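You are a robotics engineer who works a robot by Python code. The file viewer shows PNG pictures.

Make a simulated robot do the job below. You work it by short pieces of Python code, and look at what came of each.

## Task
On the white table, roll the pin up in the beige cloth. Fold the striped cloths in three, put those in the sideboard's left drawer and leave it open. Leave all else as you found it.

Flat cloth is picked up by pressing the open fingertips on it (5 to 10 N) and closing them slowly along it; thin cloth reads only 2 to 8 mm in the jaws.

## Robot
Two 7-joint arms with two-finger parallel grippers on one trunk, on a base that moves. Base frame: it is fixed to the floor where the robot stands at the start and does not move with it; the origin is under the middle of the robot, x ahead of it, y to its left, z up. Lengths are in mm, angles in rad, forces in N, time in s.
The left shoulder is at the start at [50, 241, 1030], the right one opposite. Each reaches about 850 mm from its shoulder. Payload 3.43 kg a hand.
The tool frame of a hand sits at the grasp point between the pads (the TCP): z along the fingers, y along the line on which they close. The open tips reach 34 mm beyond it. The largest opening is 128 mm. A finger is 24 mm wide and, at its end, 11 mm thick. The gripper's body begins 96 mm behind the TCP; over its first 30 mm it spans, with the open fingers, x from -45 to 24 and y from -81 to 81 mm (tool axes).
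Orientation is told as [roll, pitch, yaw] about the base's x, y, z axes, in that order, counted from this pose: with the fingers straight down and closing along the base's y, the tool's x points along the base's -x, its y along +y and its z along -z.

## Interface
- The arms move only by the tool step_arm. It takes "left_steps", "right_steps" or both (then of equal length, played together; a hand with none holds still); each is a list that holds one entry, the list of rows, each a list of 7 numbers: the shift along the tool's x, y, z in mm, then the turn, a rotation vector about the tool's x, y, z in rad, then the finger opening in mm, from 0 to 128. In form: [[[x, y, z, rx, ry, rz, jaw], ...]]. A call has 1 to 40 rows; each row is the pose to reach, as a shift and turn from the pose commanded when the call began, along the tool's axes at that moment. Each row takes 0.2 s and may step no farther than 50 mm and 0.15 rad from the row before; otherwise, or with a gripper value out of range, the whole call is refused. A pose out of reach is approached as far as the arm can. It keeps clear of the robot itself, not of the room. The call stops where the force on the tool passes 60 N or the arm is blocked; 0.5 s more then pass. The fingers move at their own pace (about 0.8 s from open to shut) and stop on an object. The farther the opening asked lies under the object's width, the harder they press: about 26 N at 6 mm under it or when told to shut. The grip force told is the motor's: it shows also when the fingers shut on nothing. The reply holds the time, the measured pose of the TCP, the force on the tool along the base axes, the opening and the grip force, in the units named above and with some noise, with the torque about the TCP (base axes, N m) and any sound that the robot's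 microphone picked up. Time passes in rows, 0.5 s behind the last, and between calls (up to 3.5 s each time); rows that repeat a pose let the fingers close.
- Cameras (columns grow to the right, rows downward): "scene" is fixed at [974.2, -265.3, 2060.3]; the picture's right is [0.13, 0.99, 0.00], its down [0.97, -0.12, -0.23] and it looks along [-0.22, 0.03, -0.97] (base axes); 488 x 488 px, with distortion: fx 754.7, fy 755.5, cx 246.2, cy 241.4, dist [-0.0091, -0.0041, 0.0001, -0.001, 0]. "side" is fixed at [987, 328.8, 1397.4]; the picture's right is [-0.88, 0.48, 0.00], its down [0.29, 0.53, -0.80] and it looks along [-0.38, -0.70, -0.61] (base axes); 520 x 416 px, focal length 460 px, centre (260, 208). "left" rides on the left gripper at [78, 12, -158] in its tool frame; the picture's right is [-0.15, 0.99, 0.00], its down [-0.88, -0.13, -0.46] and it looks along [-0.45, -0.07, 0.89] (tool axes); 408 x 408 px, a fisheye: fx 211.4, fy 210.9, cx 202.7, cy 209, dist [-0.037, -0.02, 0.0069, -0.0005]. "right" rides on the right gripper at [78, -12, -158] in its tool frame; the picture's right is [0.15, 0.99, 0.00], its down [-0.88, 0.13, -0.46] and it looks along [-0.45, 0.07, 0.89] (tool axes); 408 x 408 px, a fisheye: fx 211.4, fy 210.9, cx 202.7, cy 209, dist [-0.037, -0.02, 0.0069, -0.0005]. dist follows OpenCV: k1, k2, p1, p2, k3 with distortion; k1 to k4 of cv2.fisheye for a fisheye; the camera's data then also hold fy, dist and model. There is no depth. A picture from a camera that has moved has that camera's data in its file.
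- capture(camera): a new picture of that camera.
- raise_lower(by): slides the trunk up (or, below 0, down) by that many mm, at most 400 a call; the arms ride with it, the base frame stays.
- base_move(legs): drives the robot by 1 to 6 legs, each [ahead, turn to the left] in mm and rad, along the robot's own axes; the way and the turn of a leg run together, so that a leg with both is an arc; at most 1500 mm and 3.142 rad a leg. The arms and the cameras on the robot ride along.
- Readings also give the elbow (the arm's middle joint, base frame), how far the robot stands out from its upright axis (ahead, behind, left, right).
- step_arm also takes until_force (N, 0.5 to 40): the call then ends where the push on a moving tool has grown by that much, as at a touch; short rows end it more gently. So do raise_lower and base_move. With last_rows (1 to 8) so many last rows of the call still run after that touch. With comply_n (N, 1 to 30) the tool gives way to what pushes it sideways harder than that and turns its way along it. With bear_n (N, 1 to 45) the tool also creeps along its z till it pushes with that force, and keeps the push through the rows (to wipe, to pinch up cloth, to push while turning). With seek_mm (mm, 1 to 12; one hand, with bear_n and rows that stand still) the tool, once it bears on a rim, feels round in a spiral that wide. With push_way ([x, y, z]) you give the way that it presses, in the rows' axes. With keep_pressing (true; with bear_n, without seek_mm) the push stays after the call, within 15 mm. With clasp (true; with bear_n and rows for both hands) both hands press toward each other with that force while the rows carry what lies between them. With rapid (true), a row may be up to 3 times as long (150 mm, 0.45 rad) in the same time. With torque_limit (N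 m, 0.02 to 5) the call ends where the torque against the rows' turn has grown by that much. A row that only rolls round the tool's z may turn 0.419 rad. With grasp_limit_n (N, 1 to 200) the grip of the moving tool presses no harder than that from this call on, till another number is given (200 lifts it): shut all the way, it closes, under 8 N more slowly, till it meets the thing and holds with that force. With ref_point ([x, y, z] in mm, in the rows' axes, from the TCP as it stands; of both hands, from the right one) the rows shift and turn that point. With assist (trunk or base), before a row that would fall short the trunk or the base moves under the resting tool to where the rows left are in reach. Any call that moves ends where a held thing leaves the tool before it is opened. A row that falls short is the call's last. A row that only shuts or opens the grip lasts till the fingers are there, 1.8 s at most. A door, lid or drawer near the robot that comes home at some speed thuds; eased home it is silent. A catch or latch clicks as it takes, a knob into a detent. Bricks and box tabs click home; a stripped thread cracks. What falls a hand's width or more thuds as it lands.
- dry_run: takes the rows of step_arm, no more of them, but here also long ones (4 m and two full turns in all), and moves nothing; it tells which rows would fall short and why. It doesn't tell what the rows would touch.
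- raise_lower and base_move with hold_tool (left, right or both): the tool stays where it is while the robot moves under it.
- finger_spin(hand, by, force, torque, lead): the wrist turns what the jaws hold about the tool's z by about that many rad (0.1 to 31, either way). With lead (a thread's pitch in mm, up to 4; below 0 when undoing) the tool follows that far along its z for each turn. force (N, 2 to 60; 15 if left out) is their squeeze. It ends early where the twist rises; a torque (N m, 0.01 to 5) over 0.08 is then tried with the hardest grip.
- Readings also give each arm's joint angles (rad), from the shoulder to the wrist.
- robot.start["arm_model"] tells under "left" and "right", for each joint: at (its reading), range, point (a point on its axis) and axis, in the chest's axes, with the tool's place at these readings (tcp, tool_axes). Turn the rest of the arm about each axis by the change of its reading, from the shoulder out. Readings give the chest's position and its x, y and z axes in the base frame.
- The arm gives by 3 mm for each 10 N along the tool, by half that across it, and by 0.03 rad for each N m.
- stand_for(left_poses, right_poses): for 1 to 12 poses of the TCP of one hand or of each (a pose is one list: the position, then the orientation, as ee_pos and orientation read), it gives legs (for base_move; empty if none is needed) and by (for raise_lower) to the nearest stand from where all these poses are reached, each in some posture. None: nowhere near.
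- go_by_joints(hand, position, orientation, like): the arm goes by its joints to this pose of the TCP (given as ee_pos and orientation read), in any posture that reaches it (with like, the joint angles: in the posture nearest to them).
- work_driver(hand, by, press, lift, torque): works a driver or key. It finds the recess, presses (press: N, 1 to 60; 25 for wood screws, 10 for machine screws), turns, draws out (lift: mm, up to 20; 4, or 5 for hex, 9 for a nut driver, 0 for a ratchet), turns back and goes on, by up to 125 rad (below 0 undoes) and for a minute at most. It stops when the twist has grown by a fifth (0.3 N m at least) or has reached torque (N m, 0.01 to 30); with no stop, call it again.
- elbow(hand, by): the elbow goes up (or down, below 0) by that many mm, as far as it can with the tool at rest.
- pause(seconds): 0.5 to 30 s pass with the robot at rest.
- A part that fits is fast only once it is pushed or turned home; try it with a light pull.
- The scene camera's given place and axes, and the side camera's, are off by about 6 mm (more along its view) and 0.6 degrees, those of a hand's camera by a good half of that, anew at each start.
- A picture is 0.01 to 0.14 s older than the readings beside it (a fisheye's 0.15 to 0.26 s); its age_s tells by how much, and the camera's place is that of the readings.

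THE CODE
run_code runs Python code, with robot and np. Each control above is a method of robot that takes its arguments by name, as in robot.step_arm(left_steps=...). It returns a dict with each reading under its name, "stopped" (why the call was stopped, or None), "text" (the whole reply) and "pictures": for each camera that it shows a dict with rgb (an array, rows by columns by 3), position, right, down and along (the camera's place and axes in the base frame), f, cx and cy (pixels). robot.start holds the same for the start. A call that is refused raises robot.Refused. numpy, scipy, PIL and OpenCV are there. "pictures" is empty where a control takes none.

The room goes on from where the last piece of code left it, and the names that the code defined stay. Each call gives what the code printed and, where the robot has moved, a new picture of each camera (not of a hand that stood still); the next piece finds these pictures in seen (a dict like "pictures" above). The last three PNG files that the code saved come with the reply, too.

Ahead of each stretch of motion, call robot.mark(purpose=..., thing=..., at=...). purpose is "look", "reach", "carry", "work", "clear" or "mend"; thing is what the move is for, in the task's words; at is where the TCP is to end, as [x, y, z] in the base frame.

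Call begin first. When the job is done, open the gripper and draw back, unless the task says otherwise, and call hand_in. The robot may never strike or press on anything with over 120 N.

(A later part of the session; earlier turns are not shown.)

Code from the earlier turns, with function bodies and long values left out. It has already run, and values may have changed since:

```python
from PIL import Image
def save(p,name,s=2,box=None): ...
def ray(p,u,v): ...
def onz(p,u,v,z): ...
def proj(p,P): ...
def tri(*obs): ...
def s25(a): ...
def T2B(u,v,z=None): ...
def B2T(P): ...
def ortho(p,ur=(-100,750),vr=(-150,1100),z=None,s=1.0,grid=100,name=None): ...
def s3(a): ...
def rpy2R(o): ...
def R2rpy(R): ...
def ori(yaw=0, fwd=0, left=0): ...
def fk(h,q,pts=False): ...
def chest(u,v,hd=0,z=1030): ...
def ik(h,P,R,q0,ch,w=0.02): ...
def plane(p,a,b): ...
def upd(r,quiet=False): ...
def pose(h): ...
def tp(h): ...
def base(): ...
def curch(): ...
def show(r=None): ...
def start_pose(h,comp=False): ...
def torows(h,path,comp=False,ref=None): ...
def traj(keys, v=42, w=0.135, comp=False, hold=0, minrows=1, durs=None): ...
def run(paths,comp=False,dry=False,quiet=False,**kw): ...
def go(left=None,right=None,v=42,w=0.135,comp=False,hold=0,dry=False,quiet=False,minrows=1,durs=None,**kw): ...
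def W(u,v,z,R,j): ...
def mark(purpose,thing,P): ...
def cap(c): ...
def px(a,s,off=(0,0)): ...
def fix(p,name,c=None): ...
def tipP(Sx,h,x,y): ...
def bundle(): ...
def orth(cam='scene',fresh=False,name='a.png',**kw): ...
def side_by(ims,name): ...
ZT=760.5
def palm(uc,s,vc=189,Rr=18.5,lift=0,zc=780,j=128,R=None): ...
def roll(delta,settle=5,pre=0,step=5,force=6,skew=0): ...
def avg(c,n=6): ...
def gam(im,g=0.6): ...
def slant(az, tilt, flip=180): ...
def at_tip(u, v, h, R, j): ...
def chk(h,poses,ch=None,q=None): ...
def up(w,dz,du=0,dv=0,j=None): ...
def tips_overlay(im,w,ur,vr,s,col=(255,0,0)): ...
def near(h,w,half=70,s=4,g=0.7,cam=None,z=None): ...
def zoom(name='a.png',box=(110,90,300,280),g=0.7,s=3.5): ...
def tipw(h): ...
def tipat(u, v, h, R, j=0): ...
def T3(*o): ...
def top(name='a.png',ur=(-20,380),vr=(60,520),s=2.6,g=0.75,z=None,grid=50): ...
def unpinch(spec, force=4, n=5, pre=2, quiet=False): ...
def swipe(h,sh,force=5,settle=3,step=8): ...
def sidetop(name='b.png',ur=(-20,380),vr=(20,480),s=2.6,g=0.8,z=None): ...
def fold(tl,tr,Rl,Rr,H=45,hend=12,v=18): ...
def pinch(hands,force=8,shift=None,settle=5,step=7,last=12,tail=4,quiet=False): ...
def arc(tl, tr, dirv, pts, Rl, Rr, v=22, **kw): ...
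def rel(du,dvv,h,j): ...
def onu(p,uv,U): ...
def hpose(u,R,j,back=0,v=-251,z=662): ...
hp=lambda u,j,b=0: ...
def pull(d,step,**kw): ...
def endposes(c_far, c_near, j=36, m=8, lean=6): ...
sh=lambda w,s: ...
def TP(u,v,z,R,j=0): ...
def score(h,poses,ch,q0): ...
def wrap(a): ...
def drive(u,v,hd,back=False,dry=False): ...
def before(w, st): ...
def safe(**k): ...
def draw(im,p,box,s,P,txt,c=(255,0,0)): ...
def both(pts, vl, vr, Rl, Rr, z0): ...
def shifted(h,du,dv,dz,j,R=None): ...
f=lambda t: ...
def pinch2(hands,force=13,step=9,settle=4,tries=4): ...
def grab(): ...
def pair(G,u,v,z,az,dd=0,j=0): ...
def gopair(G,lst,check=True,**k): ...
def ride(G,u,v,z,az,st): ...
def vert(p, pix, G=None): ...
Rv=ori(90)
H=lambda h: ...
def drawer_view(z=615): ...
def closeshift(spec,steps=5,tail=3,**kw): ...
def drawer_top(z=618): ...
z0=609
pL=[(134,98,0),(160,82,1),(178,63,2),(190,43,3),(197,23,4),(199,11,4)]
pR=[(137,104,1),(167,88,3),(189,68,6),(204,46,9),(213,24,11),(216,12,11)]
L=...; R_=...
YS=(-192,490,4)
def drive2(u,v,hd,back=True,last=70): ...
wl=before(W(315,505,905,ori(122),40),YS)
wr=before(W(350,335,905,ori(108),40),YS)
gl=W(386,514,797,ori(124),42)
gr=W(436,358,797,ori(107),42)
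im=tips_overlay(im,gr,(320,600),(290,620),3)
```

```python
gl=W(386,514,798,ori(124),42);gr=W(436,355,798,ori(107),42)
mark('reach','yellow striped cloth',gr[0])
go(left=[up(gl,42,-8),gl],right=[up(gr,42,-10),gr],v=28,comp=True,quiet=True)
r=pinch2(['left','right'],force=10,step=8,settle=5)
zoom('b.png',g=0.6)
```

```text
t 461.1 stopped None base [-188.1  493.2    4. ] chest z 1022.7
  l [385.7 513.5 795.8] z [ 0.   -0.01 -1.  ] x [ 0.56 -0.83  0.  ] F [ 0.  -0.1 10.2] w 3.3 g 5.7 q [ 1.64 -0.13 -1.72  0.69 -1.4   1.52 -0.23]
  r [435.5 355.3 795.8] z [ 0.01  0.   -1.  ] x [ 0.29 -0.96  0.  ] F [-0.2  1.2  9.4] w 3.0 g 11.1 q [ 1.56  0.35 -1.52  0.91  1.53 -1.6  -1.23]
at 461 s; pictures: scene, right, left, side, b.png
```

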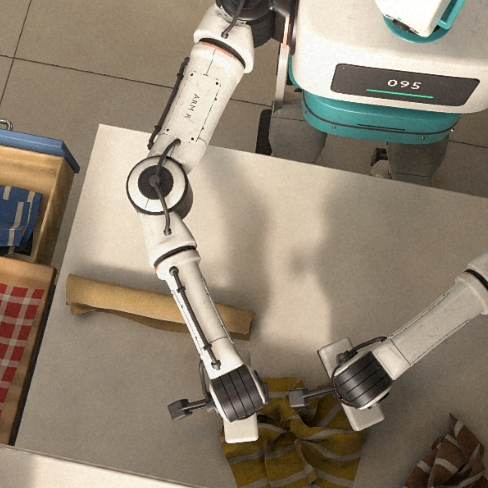

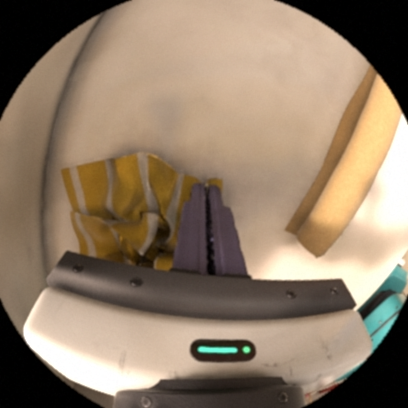

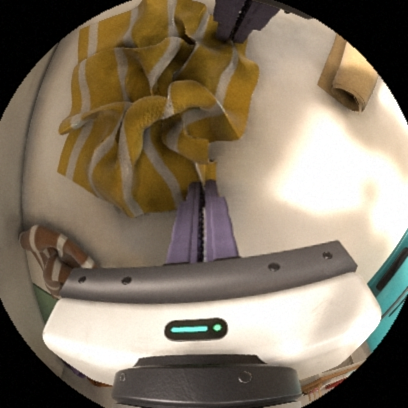

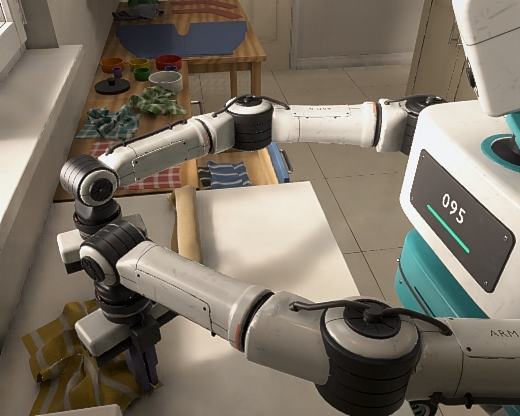

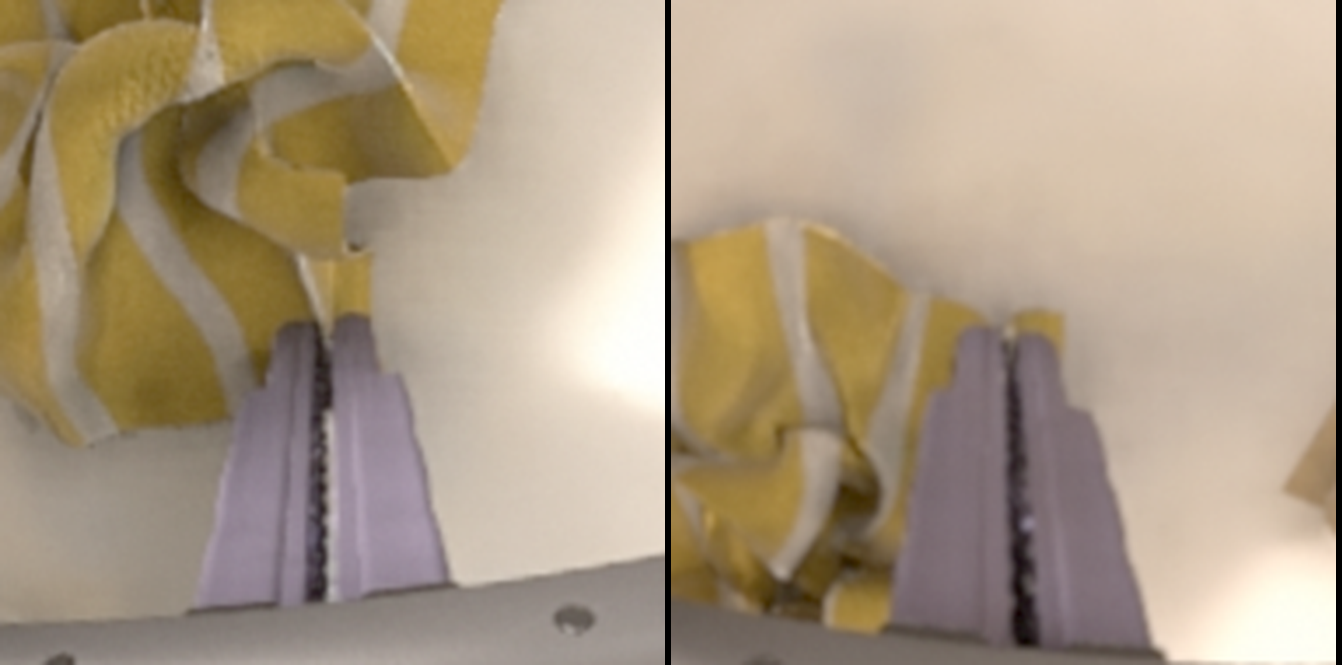

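```python
L=[tipat(378,545,60,ori(112)),tipat(365,610,140,ori(98)),tipat(355,655,205,Rv)];R_=[tipat(420,358,60,ori(102)),tipat(385,375,140,ori(95)),tipat(355,390,205,Rv)]
mark('work','yellow striped cloth',R_[-1][0])
if safe(left=L,right=R_,v=26):
    go(left=L,right=R_,v=26)
    save(avg('side',3),'side.png',3,(0,130,330,416))
    save(avg('scene',3),'a.png',3,(200,260,488,488))
```

```text
t 463.8 stopped None base [-188.1  493.2    4. ] chest z 1022.7
  l [355.6 654.9 994.7] z [-0.  0. -1.] x [-0. -1. -0.] F [ 0.7 -1.1 -0.8] w 3.0 g 4.3 q [ 1.96  0.26 -1.58  0.96 -1.3   1.86 -0.9 ]
  r [356.5 390.2 993.5] z [-0.   -0.01 -1.  ] x [ 0.01 -1.    0.  ] F [-0.3  0.1 -2.6] w 3.0 g 10.1 q [ 1.97  0.36 -1.56  1.12  1.85 -1.87 -0.71]
  | left joints allow a turn about the tool's z of: [2.094, -4.014] | right joints allow a turn about the tool's z of: [3.84, -2.269]
at 465 s; pictures: scene, right, left, side, side.png, a.png
```

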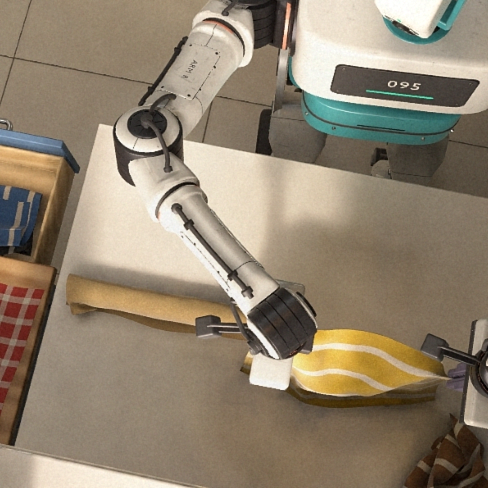

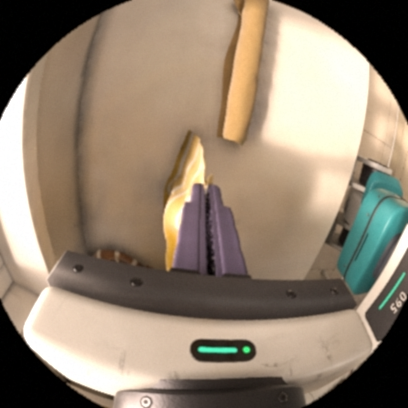

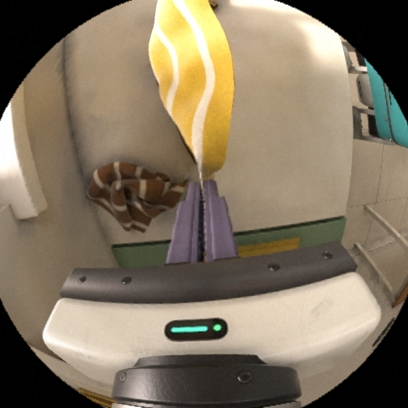

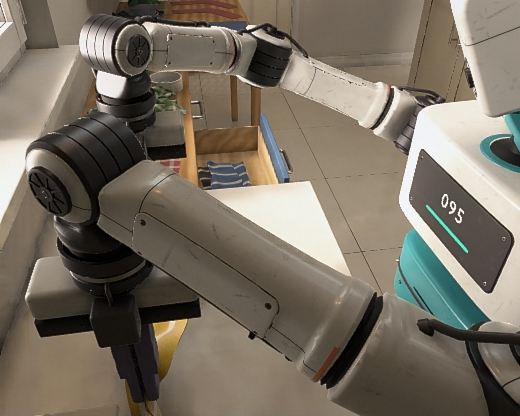

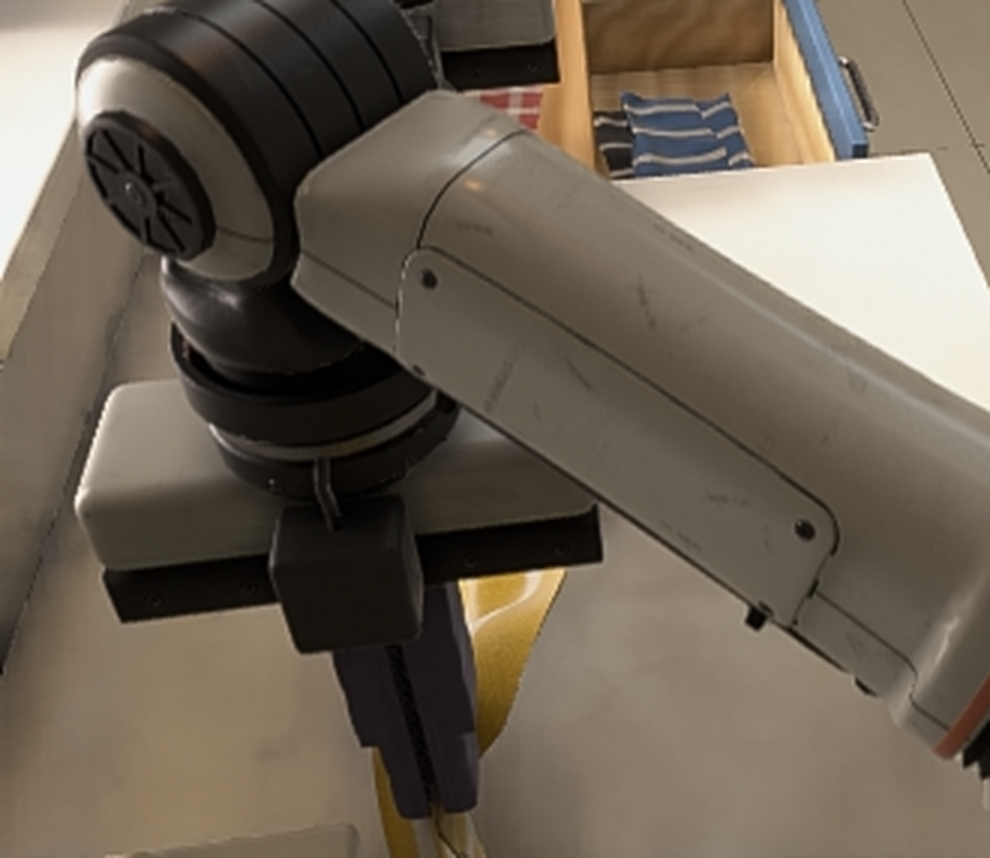

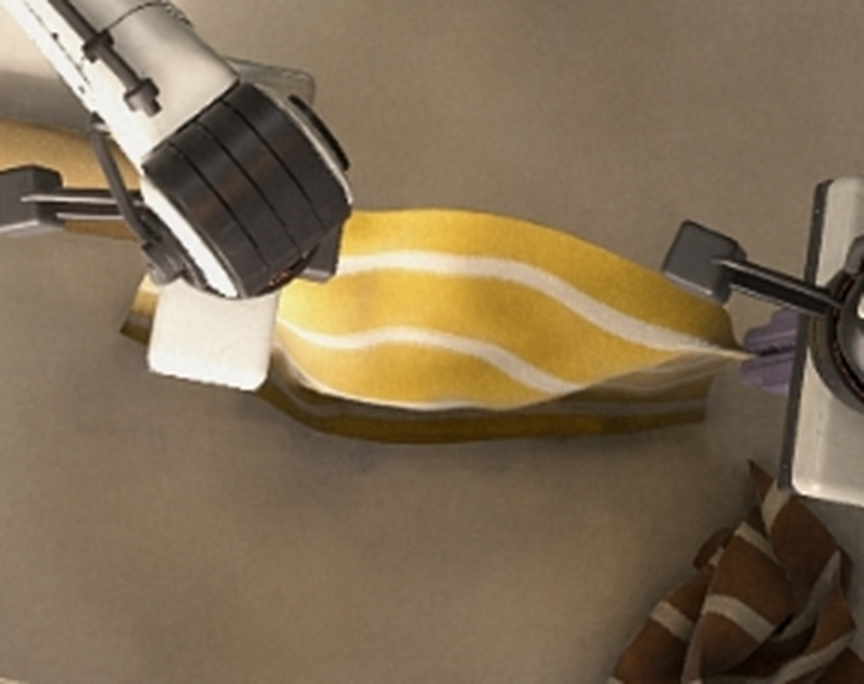

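```python
pc=avg('scene',3)
E=np.array([B2T(onz(pc,*px(q,3,(200,260)),ZT+2)) for q in [(121,332),(200,362),(262,392),(310,428),(400,443),(560,436),(705,420)]]);print(E.round(),np.linalg.norm(np.diff(E,axis=0),axis=1).sum())
top('a.png',ur=(280,480),vr=(320,760),s=2.4,grid=20);
pr=avg('right',3);ortho(pr,ur=(280,480),vr=(320,560),s=3,grid=20,name='b.png');
```

```text
[[388. 350. 762.]
 [396. 396. 762.]
 [406. 433. 762.]
 [420. 463. 762.]
 [419. 513. 762.]
 [398. 600. 762.]
 [374. 678. 762.]] 339.54904833830597
at 465 s; pictures: a.png, b.png
```

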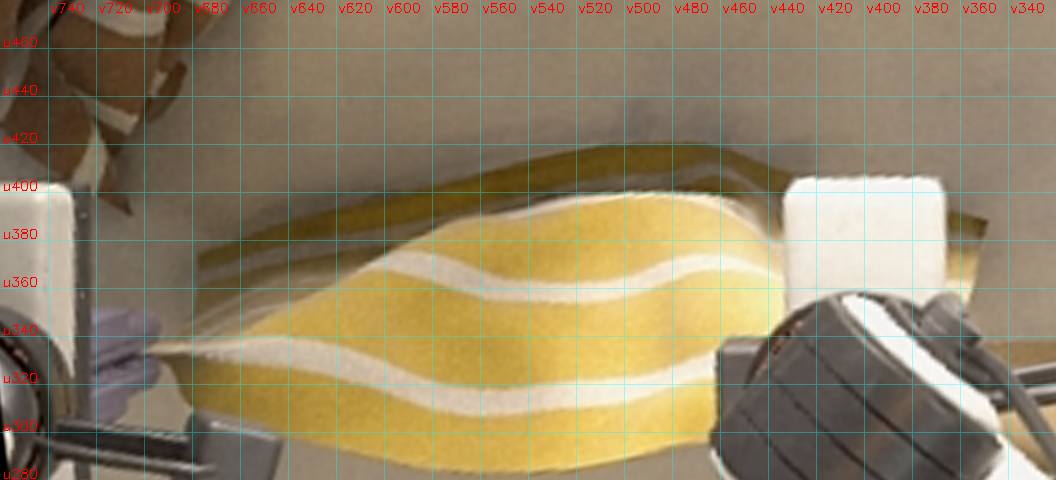

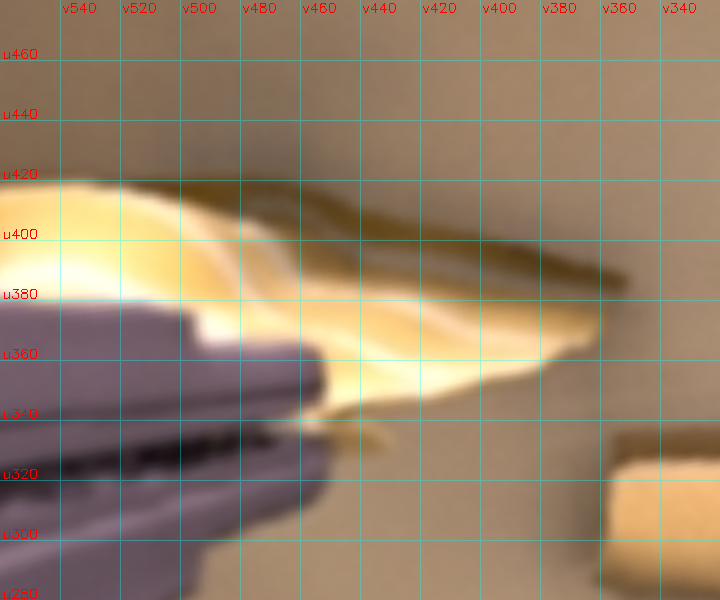

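```python
pts=[(335,200,684,393),(290,160,692,396),(225,95,692,396),(172,42,692,396),(150,19,692,396),(155,4,692,396)]
L=[tipat(u,a,h,Rv) for u,h,a,b in pts];R_=[tipat(u,b,h,Rv) for u,h,a,b in pts]
mark('work','yellow striped cloth',R_[-1][0])
if safe(left=L,right=R_,v=24):
    go(left=L,right=R_,v=24,comp=True,durs=[0,0,0,0,0,2])
    zoom('b.png',g=0.7)
    top('a.png',ur=(80,440),vr=(340,760),s=2.2,grid=20);
```

```text
t 468.6 stopped None base [-188.1  493.2    4. ] chest z 1023.2
  l [156.2 692.3 797.6] z [-0.  0. -1.] x [-0. -1. -0.] F [-0.7  0.3  1.8] w 3.0 g 5.3 q [ 1.77  0.83 -1.75  2.18 -1.48  1.47 -0.3 ]
  r [154.9 397.6 797.5] z [-0.  0. -1.] x [-0. -1. -0.] F [-1.   1.   1.3] w 3.0 g 10.9 q [ 1.73  0.68 -1.7   2.21  1.66 -1.48  0.02]
  | left joints allow a turn about the tool's z of: [2.618, -3.316] | right joints allow a turn about the tool's z of: [2.967, -2.967]
at 469 s; pictures: scene, right, left, side, b.png, a.png
```

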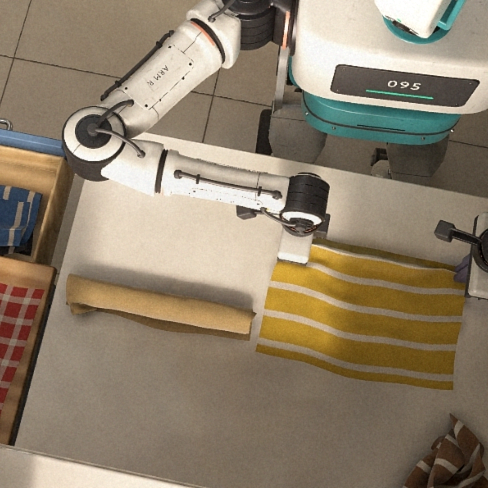

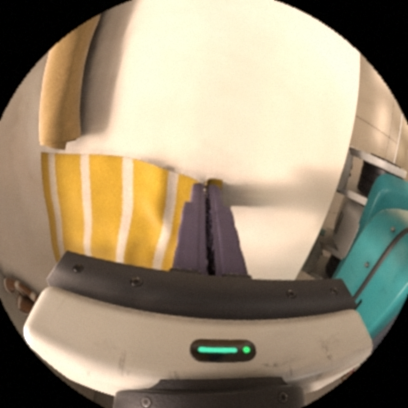

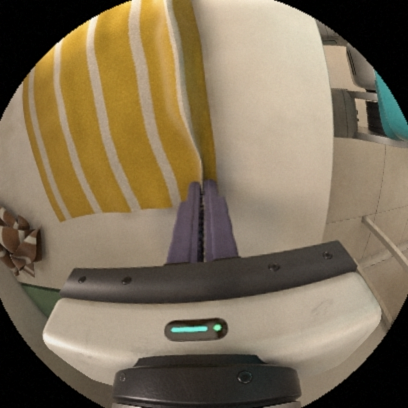

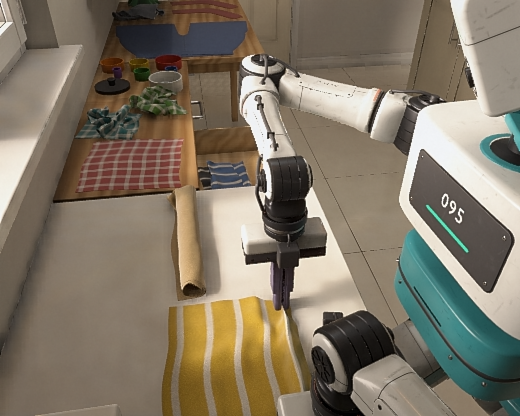

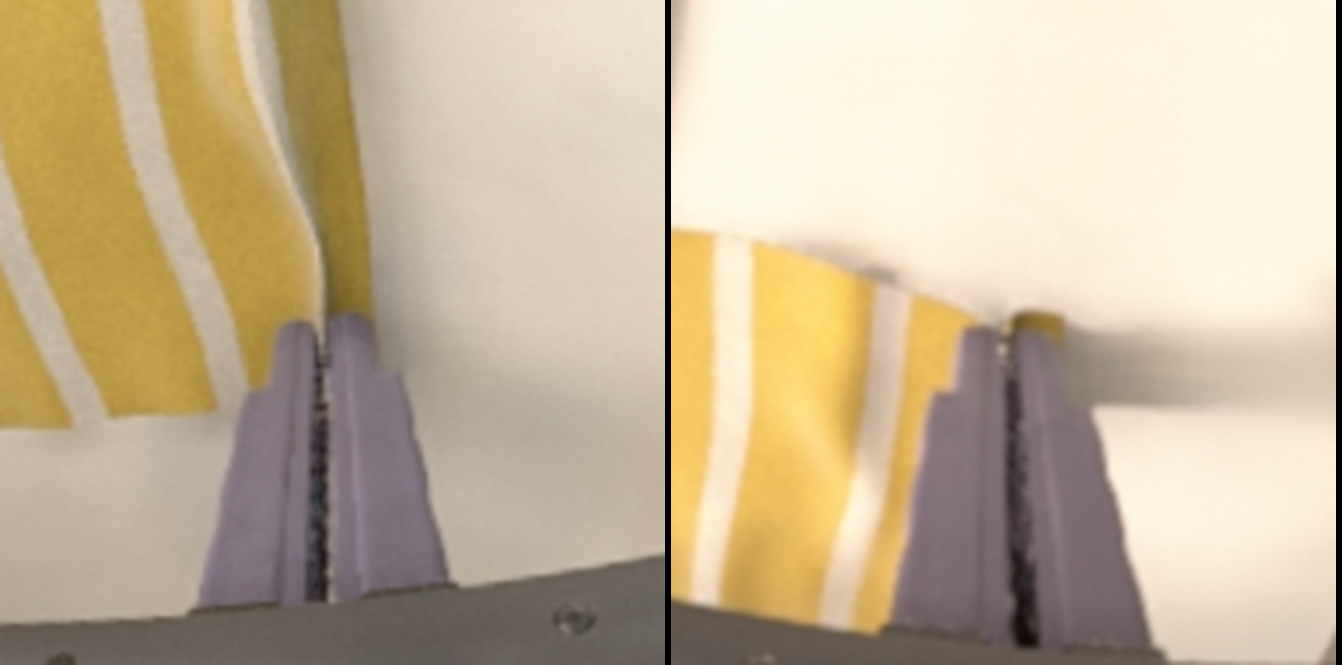

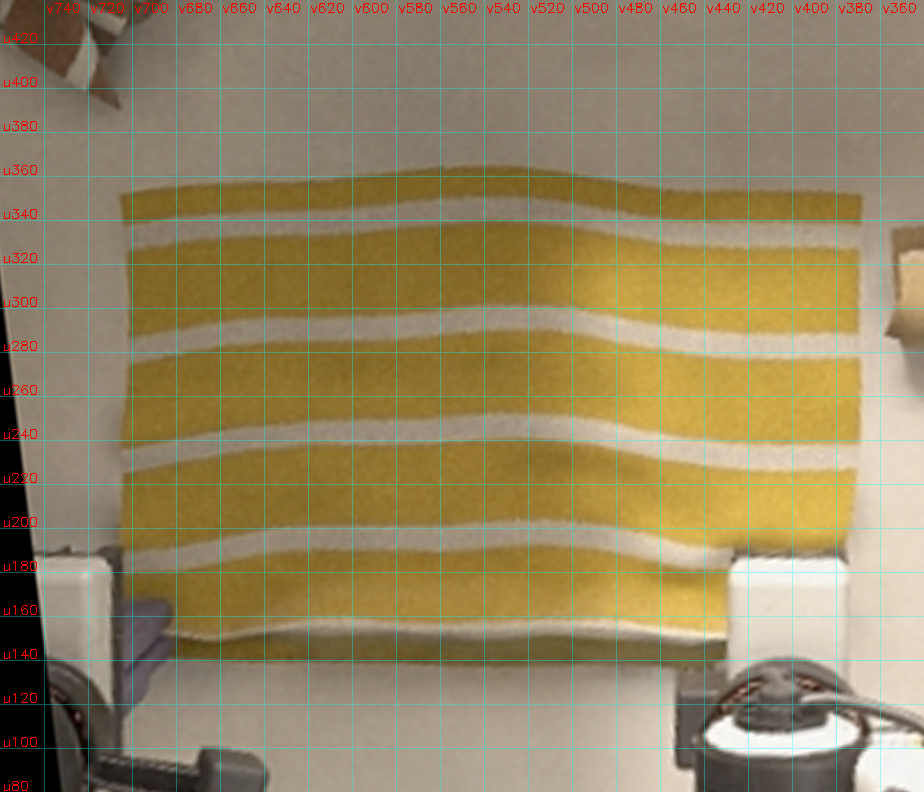

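```python
unpinch({'left':(44,(-21,0)),'right':(44,(-21,0))},force=5,n=6,pre=2,quiet=True)
Rz=ori(0)
wl=W(322,593,835,Rz,50);wr=W(135,590,835,Rz,50)
L=[shifted('left',0,0,25,44),W(230,690,865,ori(55),48),W(315,625,855,ori(10),50),wl];R_=[shifted('right',0,0,25,44),W(130,420,860,ori(55),48),W(128,535,850,ori(10),50),wr]
mark('reach','yellow striped cloth',wr[0])
if safe(left=L,right=R_,v=36):
    go(left=L,right=R_,v=36)
    pl=avg('left',5); pl['rgb']=gam(pl['rgb'],0.8)
    side_by([ortho(pl,ur=(60,400),vr=(340,740),s=1.8,grid=20),top('b.png',ur=(60,400),vr=(340,740),s=1.8,grid=20)],'a.png')
```

```text
t 474.8 stopped None base [-188.1  493.2    4. ] chest z 1022.5
  l [321.  592.7 832.4] z [-0.  0. -1.] x [-1.    0.01  0.  ] F [0.6 0.4 0.8] w 50.0 g 0.0 q [ 1.7   0.29 -1.61  1.35 -1.45  1.59 -2.16]
  r [133.9 590.5 832.6] z [-0.01 -0.   -1.  ] x [-1.    0.01  0.01] F [-0.5 -1.6  0.9] w 49.6 g 0.1 q [ 1.89  0.01 -1.71  1.74  1.87 -1.4   1.76]
  | left joints allow a turn about the tool's z of: [0.698, -5.236] | right joints allow a turn about the tool's z of: [1.571, -4.712]
at 475 s; pictures: scene, right, left, side, b.png, a.png
```

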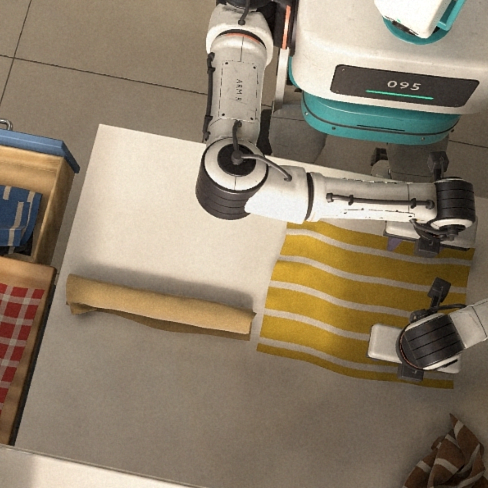

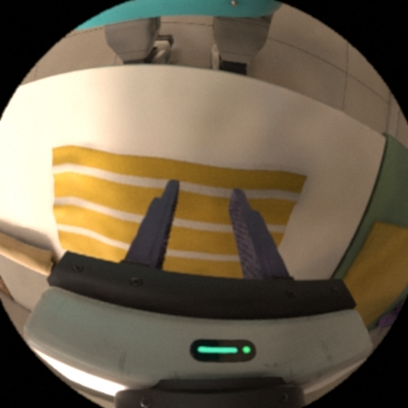

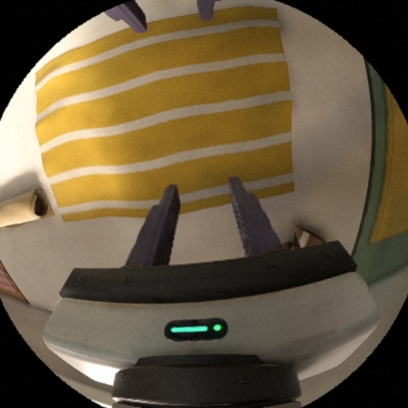

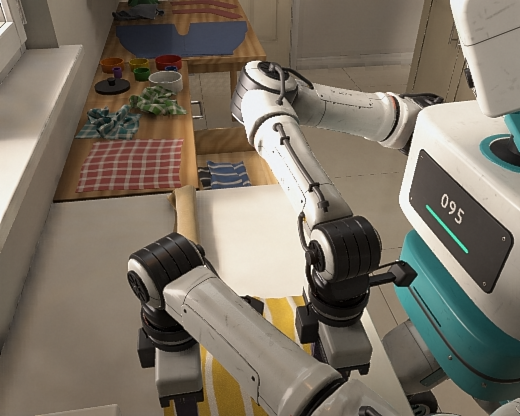

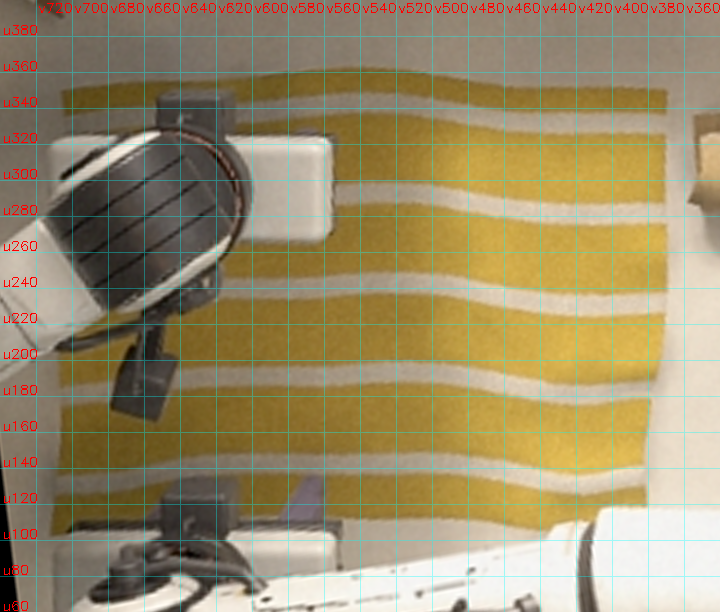

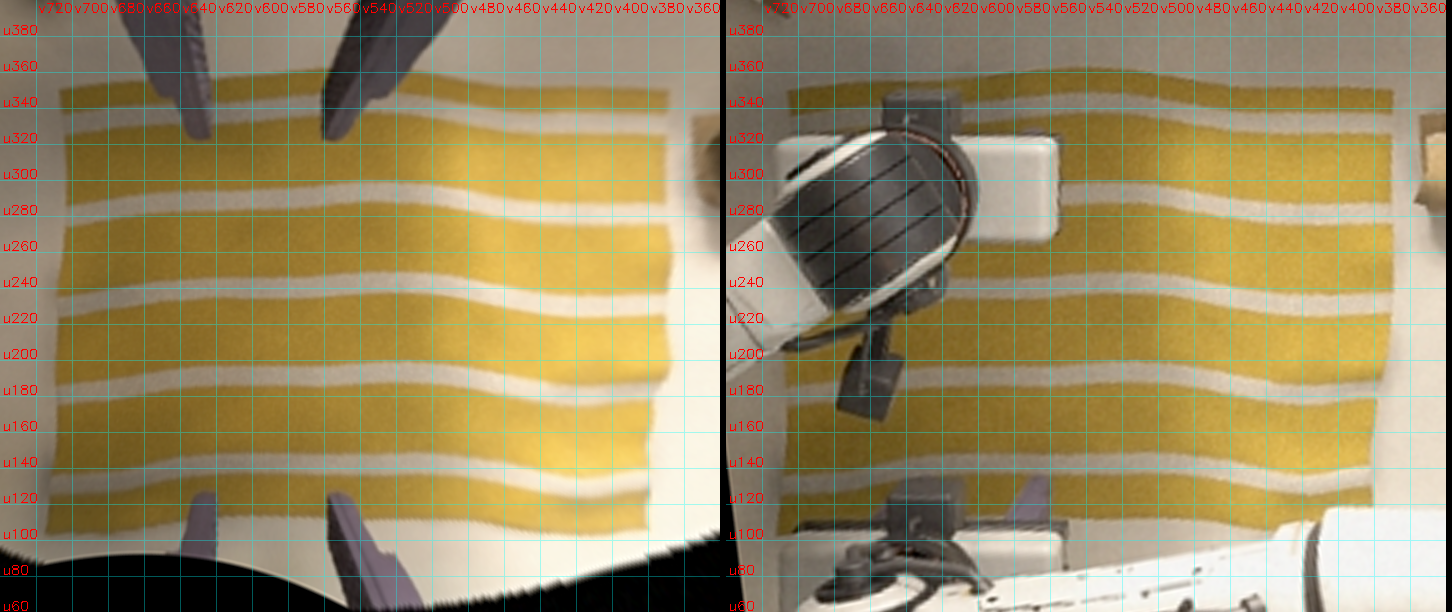

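```python
Rz=ori(-2)
wl=W(328,585,798,Rz,50);wr=W(144,592,798,Rz,50)
mark('reach','yellow striped cloth',wr[0])
go(left=[wl],right=[wr],v=16,comp=True,quiet=True)
r=pinch2(['left','right'],force=10,step=8,settle=5)
pl=avg('left',5); pl['rgb']=gam(pl['rgb'],0.8)
side_by([ortho(pl,ur=(60,400),vr=(340,740),s=1.8,grid=20),top('b.png',ur=(60,400),vr=(340,740),s=1.8,grid=20)],'a.png')
```

```text
t 485.0 stopped None base [-188.1  493.2    4. ] chest z 1023.2
  l [328.5 584.6 795.7] z [ 0.01  0.   -1.  ] x [-1.    0.03 -0.01] F [2.3 0.8 9.6] w 3.0 g 6.5 q [ 1.64  0.26 -1.64  1.32 -1.51  1.53 -2.19]
  r [144.1 592.1 795.4] z [ 0.01  0.   -1.  ] x [-1.    0.03 -0.  ] F [-0.7  0.1 10.6] w 2.6 g 7.8 q [ 1.83  0.   -1.78  1.74  1.79 -1.32  1.78]
at 485 s; pictures: scene, right, left, side, b.png, a.png
```

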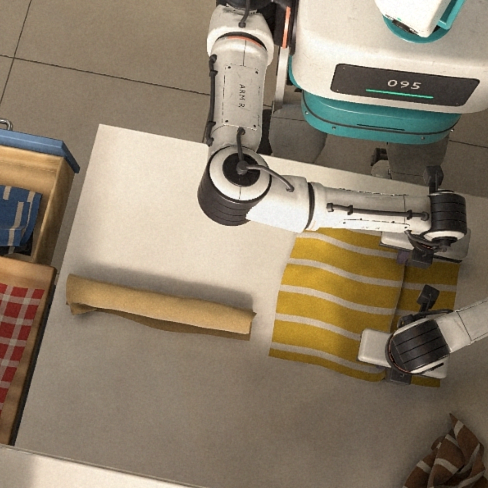

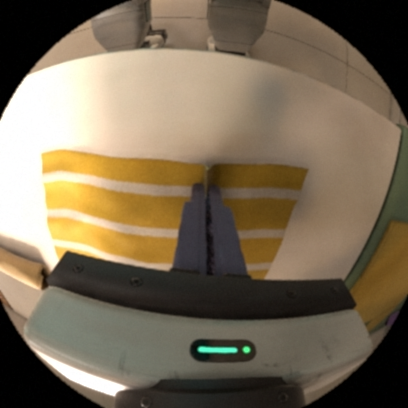

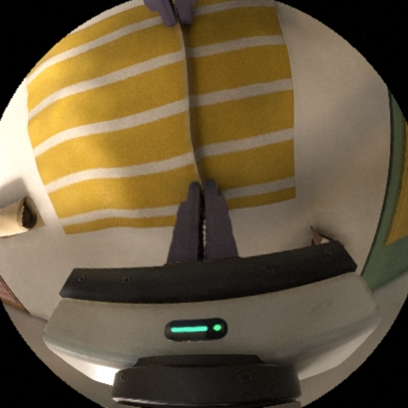

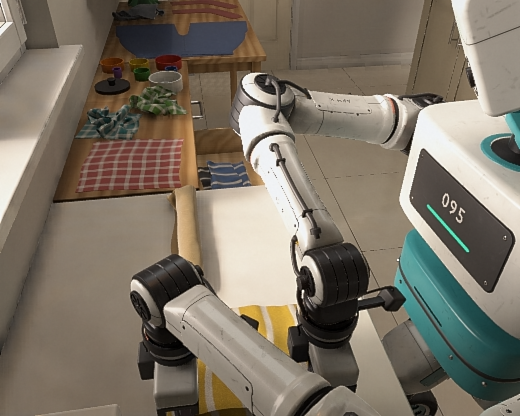

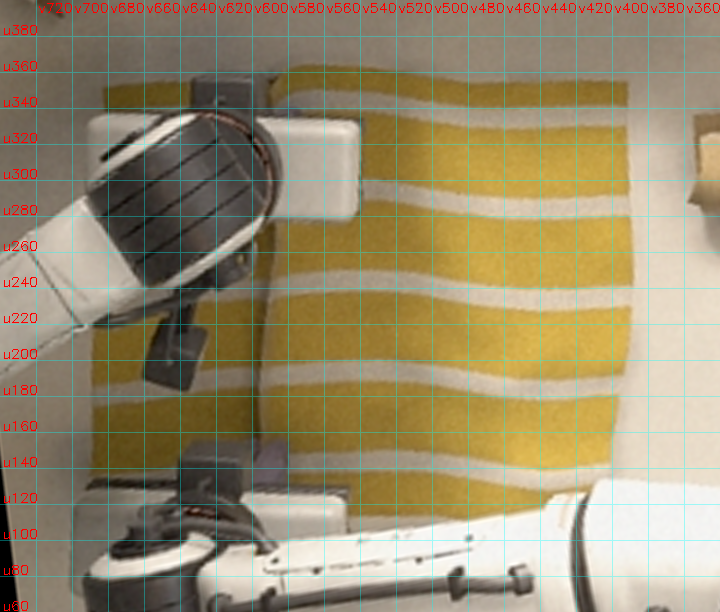

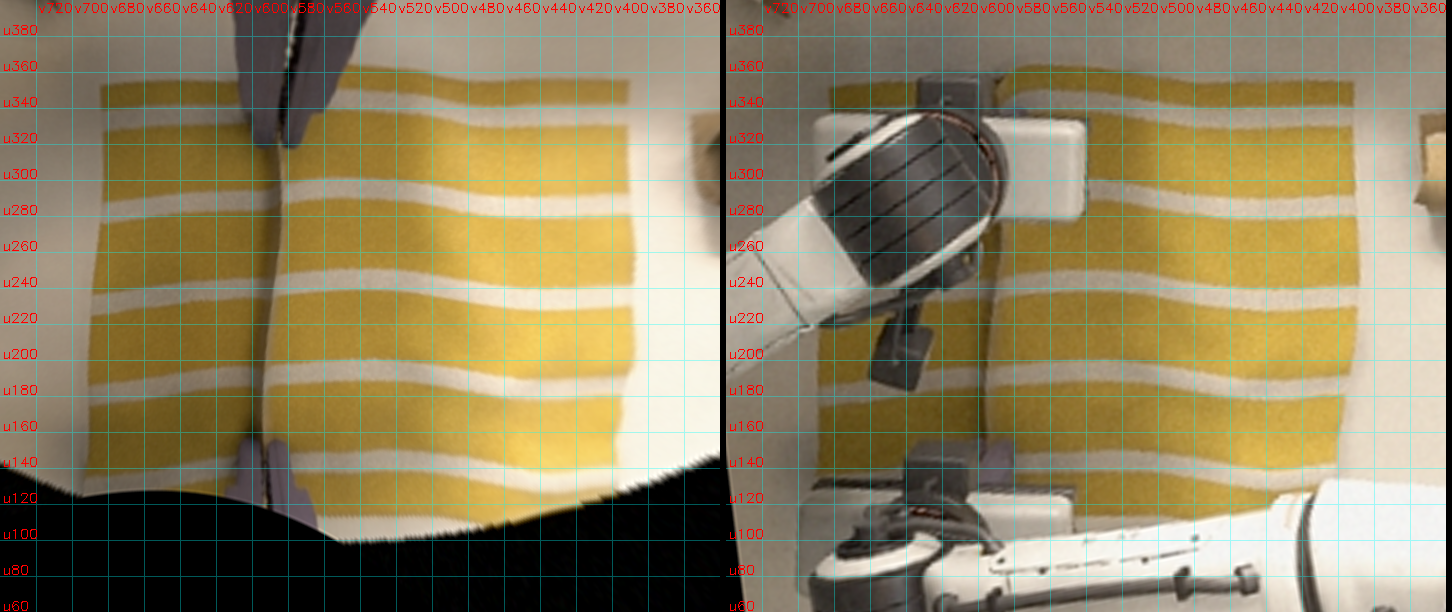

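```python
tl=(322,405);tr=(138,413);dv=np.array([-6,-180.]);dv/=np.linalg.norm(dv)
pts=[(170,30),(141,65),(107,83),(75,86),(46,73),(30,58),(17,40),(6,21),(0,10)]
mark('work','yellow striped cloth',tipat(*tr,10,Rz)[0])
f=lambda t:[tipat(t[0]-dv[0]*x,t[1]-dv[1]*x,h,Rz) for x,h in pts]
if safe(left=f(tl),right=f(tr),v=22):
    arc(tl,tr,dv,pts,Rz,Rz)
    mark('clear','yellow striped cloth',T2B(140,490,830))
    L=[shifted('left',0,-4,0,16),shifted('left',0,-10,3,28),shifted('left',0,-5,38,36),W(322,485,835,Rz,42)]
    R_=[shifted('right',0,-4,0,16),shifted('right',0,-10,3,28),shifted('right',0,-5,38,36),W(140,492,835,Rz,42)]
    go(left=L,right=R_,v=26,durs=[2,2,2,0])
    def strip_view(ur,vr,z=ZT+6,s=3):
        ims=[]
        for c in ('left','right','scene'):
            q=avg(c,5);q['rgb']=gam(q['rgb'],0.75);ims.append(ortho(q,ur=ur,vr=vr,s=s,grid=20,z=z))
        side_by(ims,'a.png')
    strip_view((80,380),(380,540))
    zoom('b.png',g=0.8)
```

```text
DRY: left hand would fall short: row 13 (row 13: the arm would meet the robot's body; short by 8.0 mm and 0.0 rad; no clear posture reaches the last pose from here; it does with the base 200.0 mm ahead and 0.0 to the left and the trunk moved by 150.0; it does with the tool turned by [-0.244, 0.087, 0.0] rad about the base axes; with assist the robot looks for a place from which the rows are in reach)
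at 485 s; pictures: scene, side
```

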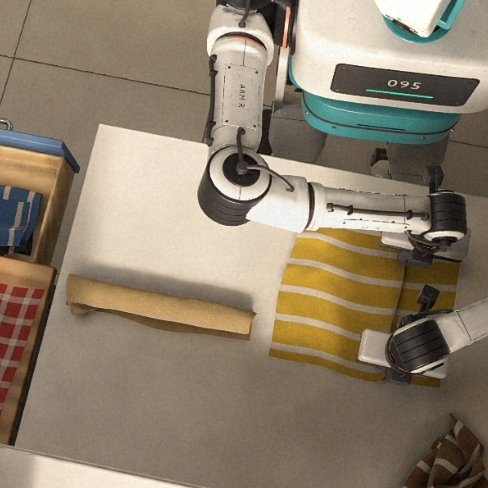

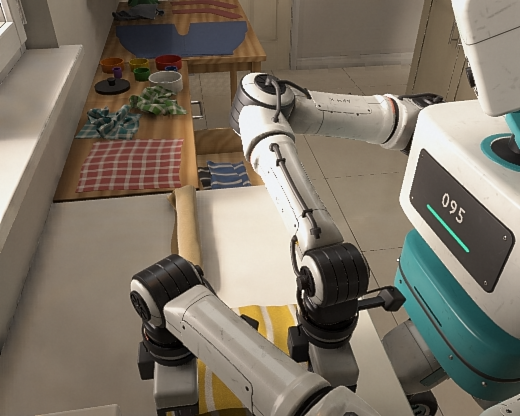

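```python
def strip_view(ur,vr,z=ZT+6,s=3):
    ims=[]
    for c in ('left','right','scene'):
        q=avg(c,5);q['rgb']=gam(q['rgb'],0.75);ims.append(ortho(q,ur=ur,vr=vr,s=s,grid=20,z=z))
    side_by(ims,'a.png')
leans=[0,1,3,5,7,9,10,11,11]
L=[tipat(tl[0]-dv[0]*x,tl[1]-dv[1]*x,h+0.15*a,ori(-2,a)) for (x,h),a in zip(pts,leans)];R_=f(tr)
L2=[tipat(322,401,11,ori(-2,11),16),tipat(322,395,14,ori(-2,11),28),tipat(322,402,50,ori(-2,9),36),W(322,485,835,Rz,42)]
R2=[tipat(138,409,9,Rz,16),tipat(138,403,12,Rz,28),tipat(138,408,48,Rz,36),W(140,492,835,Rz,42)]
if safe(left=L+L2,right=R_+R2,v=22):
    go(left=L,right=R_,v=22)
    mark('clear','yellow striped cloth',T2B(140,490,830))
    go(left=L2,right=R2,v=26,durs=[2,2,2,0])
    strip_view((80,380),(380,540))
    zoom('b.png',g=0.8)
```

```text
t 488.1 stopped None base [-188.1  493.2    4. ] chest z 1022.6
  l [314.6 404.9 801.6] z [ 0.18 -0.01 -0.98] x [-0.98  0.03 -0.18] F [0.3 0.2 1.4] w 3.0 g 7.4 q [ 1.67 -0.2  -1.67  1.09 -1.6   1.44 -1.95]
  r [138.5 412.3 800.4] z [-0.01 -0.   -1.  ] x [-1.    0.03  0.01] F [0.4 1.  1.5] w 2.6 g 8.3 q [ 1.86  0.6  -1.82  2.23  1.72 -1.37  1.68]
  | left joints allow a turn about the tool's z of: [1.047, -4.887] | right joints allow a turn about the tool's z of: [1.745, -4.712]
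t 490.6 stopped None base [-188.1  493.2    4. ] chest z 1022.0
  l [322.5 485.3 834.3] z [-0.  0. -1.] x [-1.    0.04  0.  ] F [ 0.1 -1.3  0.2] w 41.8 g 0.1 q [ 1.69 -0.03 -1.59  1.07 -1.45  1.61 -2.14]
  r [139.6 492.5 834.3] z [ 0. -0. -1.] x [-1.    0.04 -0.  ] F [-0.  -0.9  0.1] w 42.2 g 0.0 q [ 1.91  0.33 -1.73  2.04  1.84 -1.4   1.77]
  | left joints allow a turn about the tool's z of: [0.873, -5.236] | right joints allow a turn about the tool's z of: [1.92, -4.712]
at 491 s; pictures: scene, right, left, side, a.png, b.png
```

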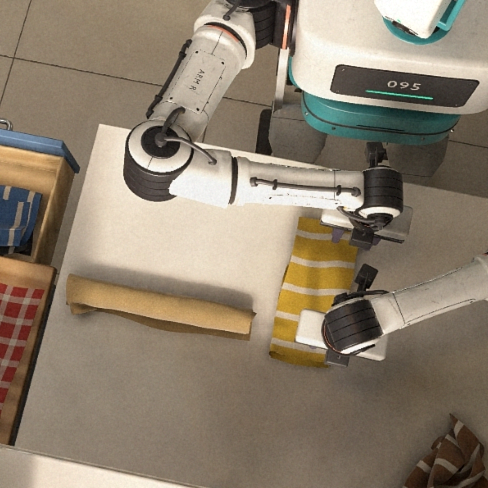

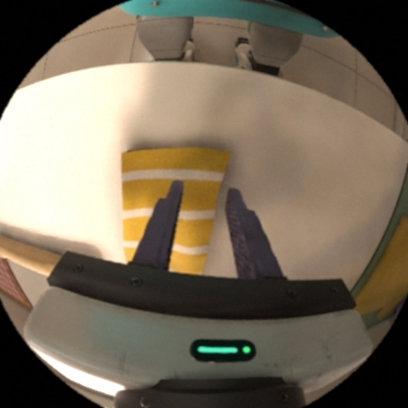

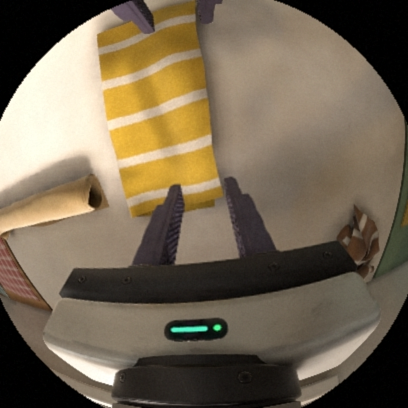

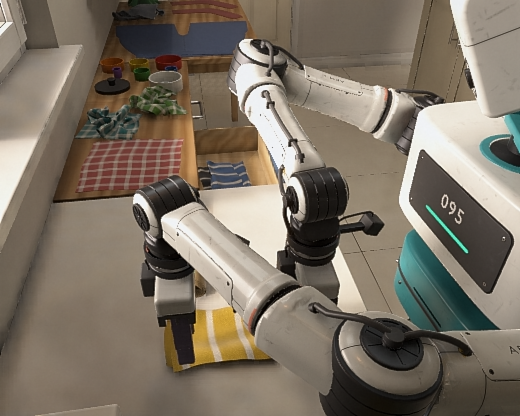

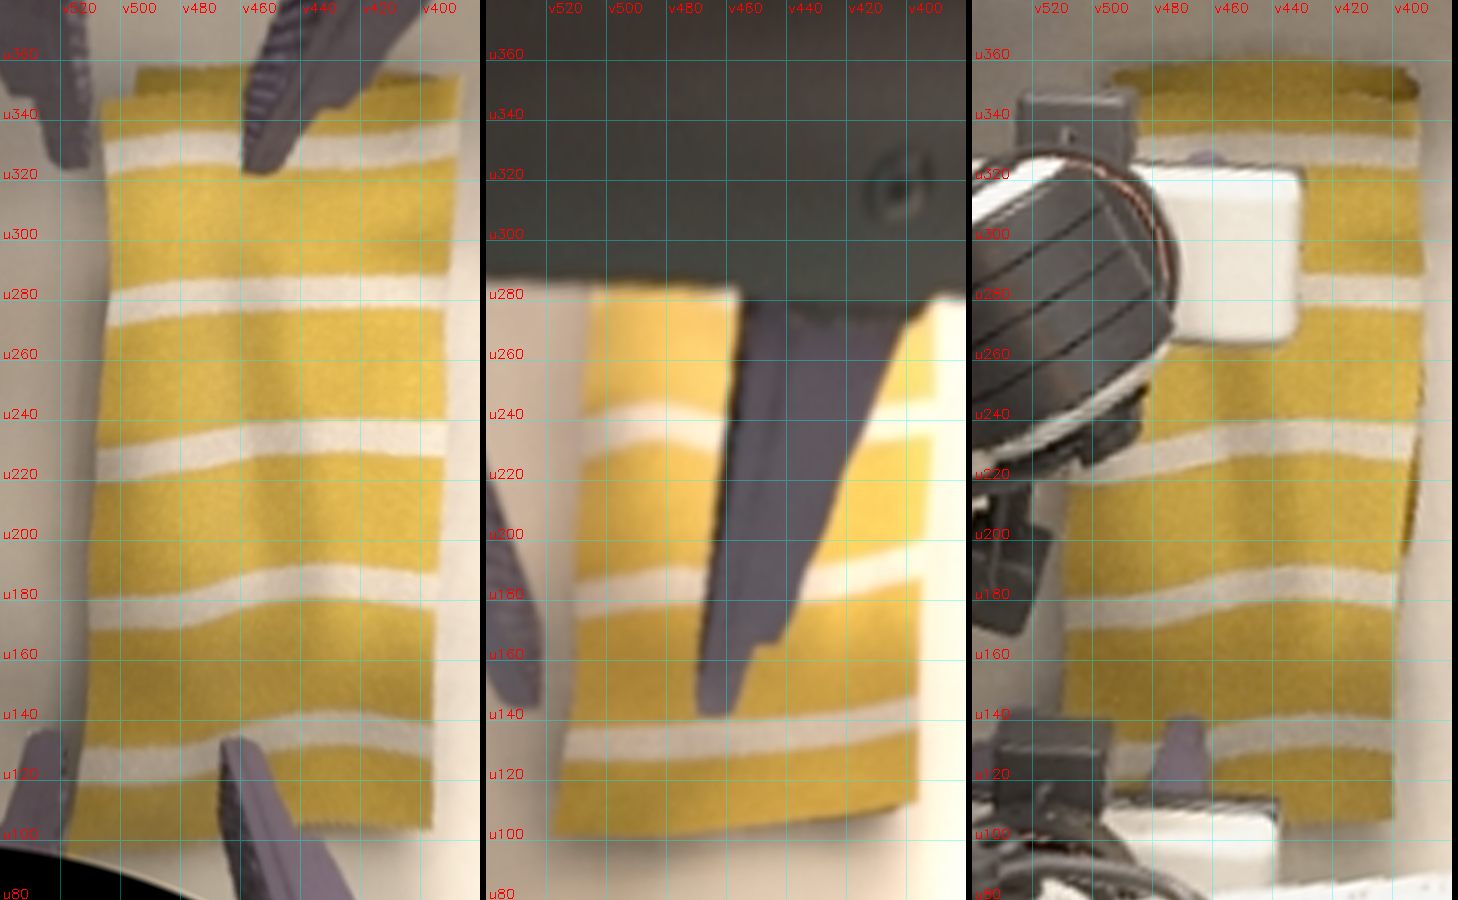

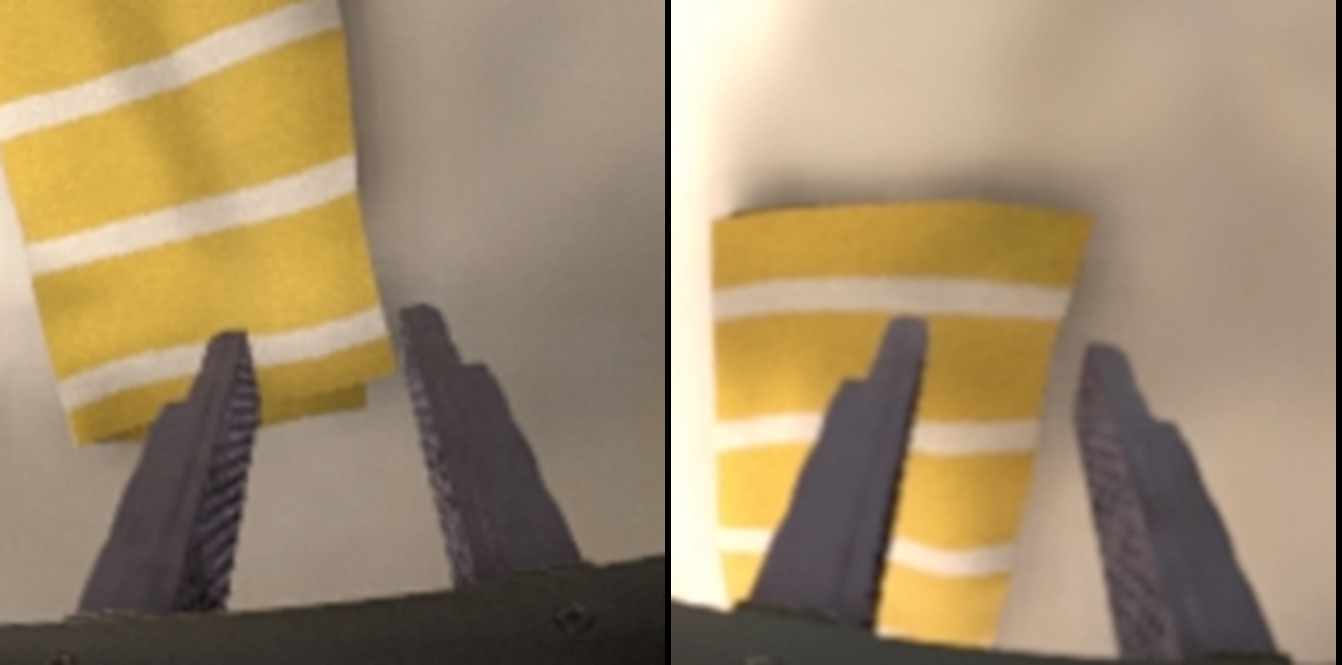

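```python
Rt=ori(-2.5,0,-3)
wl=tipat(321,489,9,Rt,40);wr=tipat(138,497,9,Rt,40)
mark('reach','yellow striped cloth',wr[0])
go(left=[wl],right=[wr],v=16,comp=True,quiet=True)
r=pinch(['left','right'],force=5,shift={'left':(0.8,18),'right':(0.8,18)},settle=5,step=5,tail=3)
strip_view((80,380),(400,560))
zoom('b.png',g=0.8)
```

```text
t 495.3 stopped None base [-188.1  493.2    4. ] chest z 1022.0
  l [321.4 506.7 797.3] z [-0.   -0.06 -1.  ] x [-1.    0.04  0.  ] F [-1.8 -2.8  5.3] w 4.1 g 5.1 q [ 1.61  0.09 -1.6   1.2  -1.48  1.51 -2.15]
  r [139.6 515.3 797.1] z [-0.   -0.05 -1.  ] x [-1.    0.04 -0.  ] F [-0.8 -2.4  4.4] w 3.0 g 4.5 q [ 1.84  0.2  -1.78  1.95  1.78 -1.39  1.81]
  | left joints allow a turn about the tool's z of: [0.873, -5.236] | right joints allow a turn about the tool's z of: [1.222, -4.712]
at 495 s; pictures: scene, right, left, side, a.png, b.png
```

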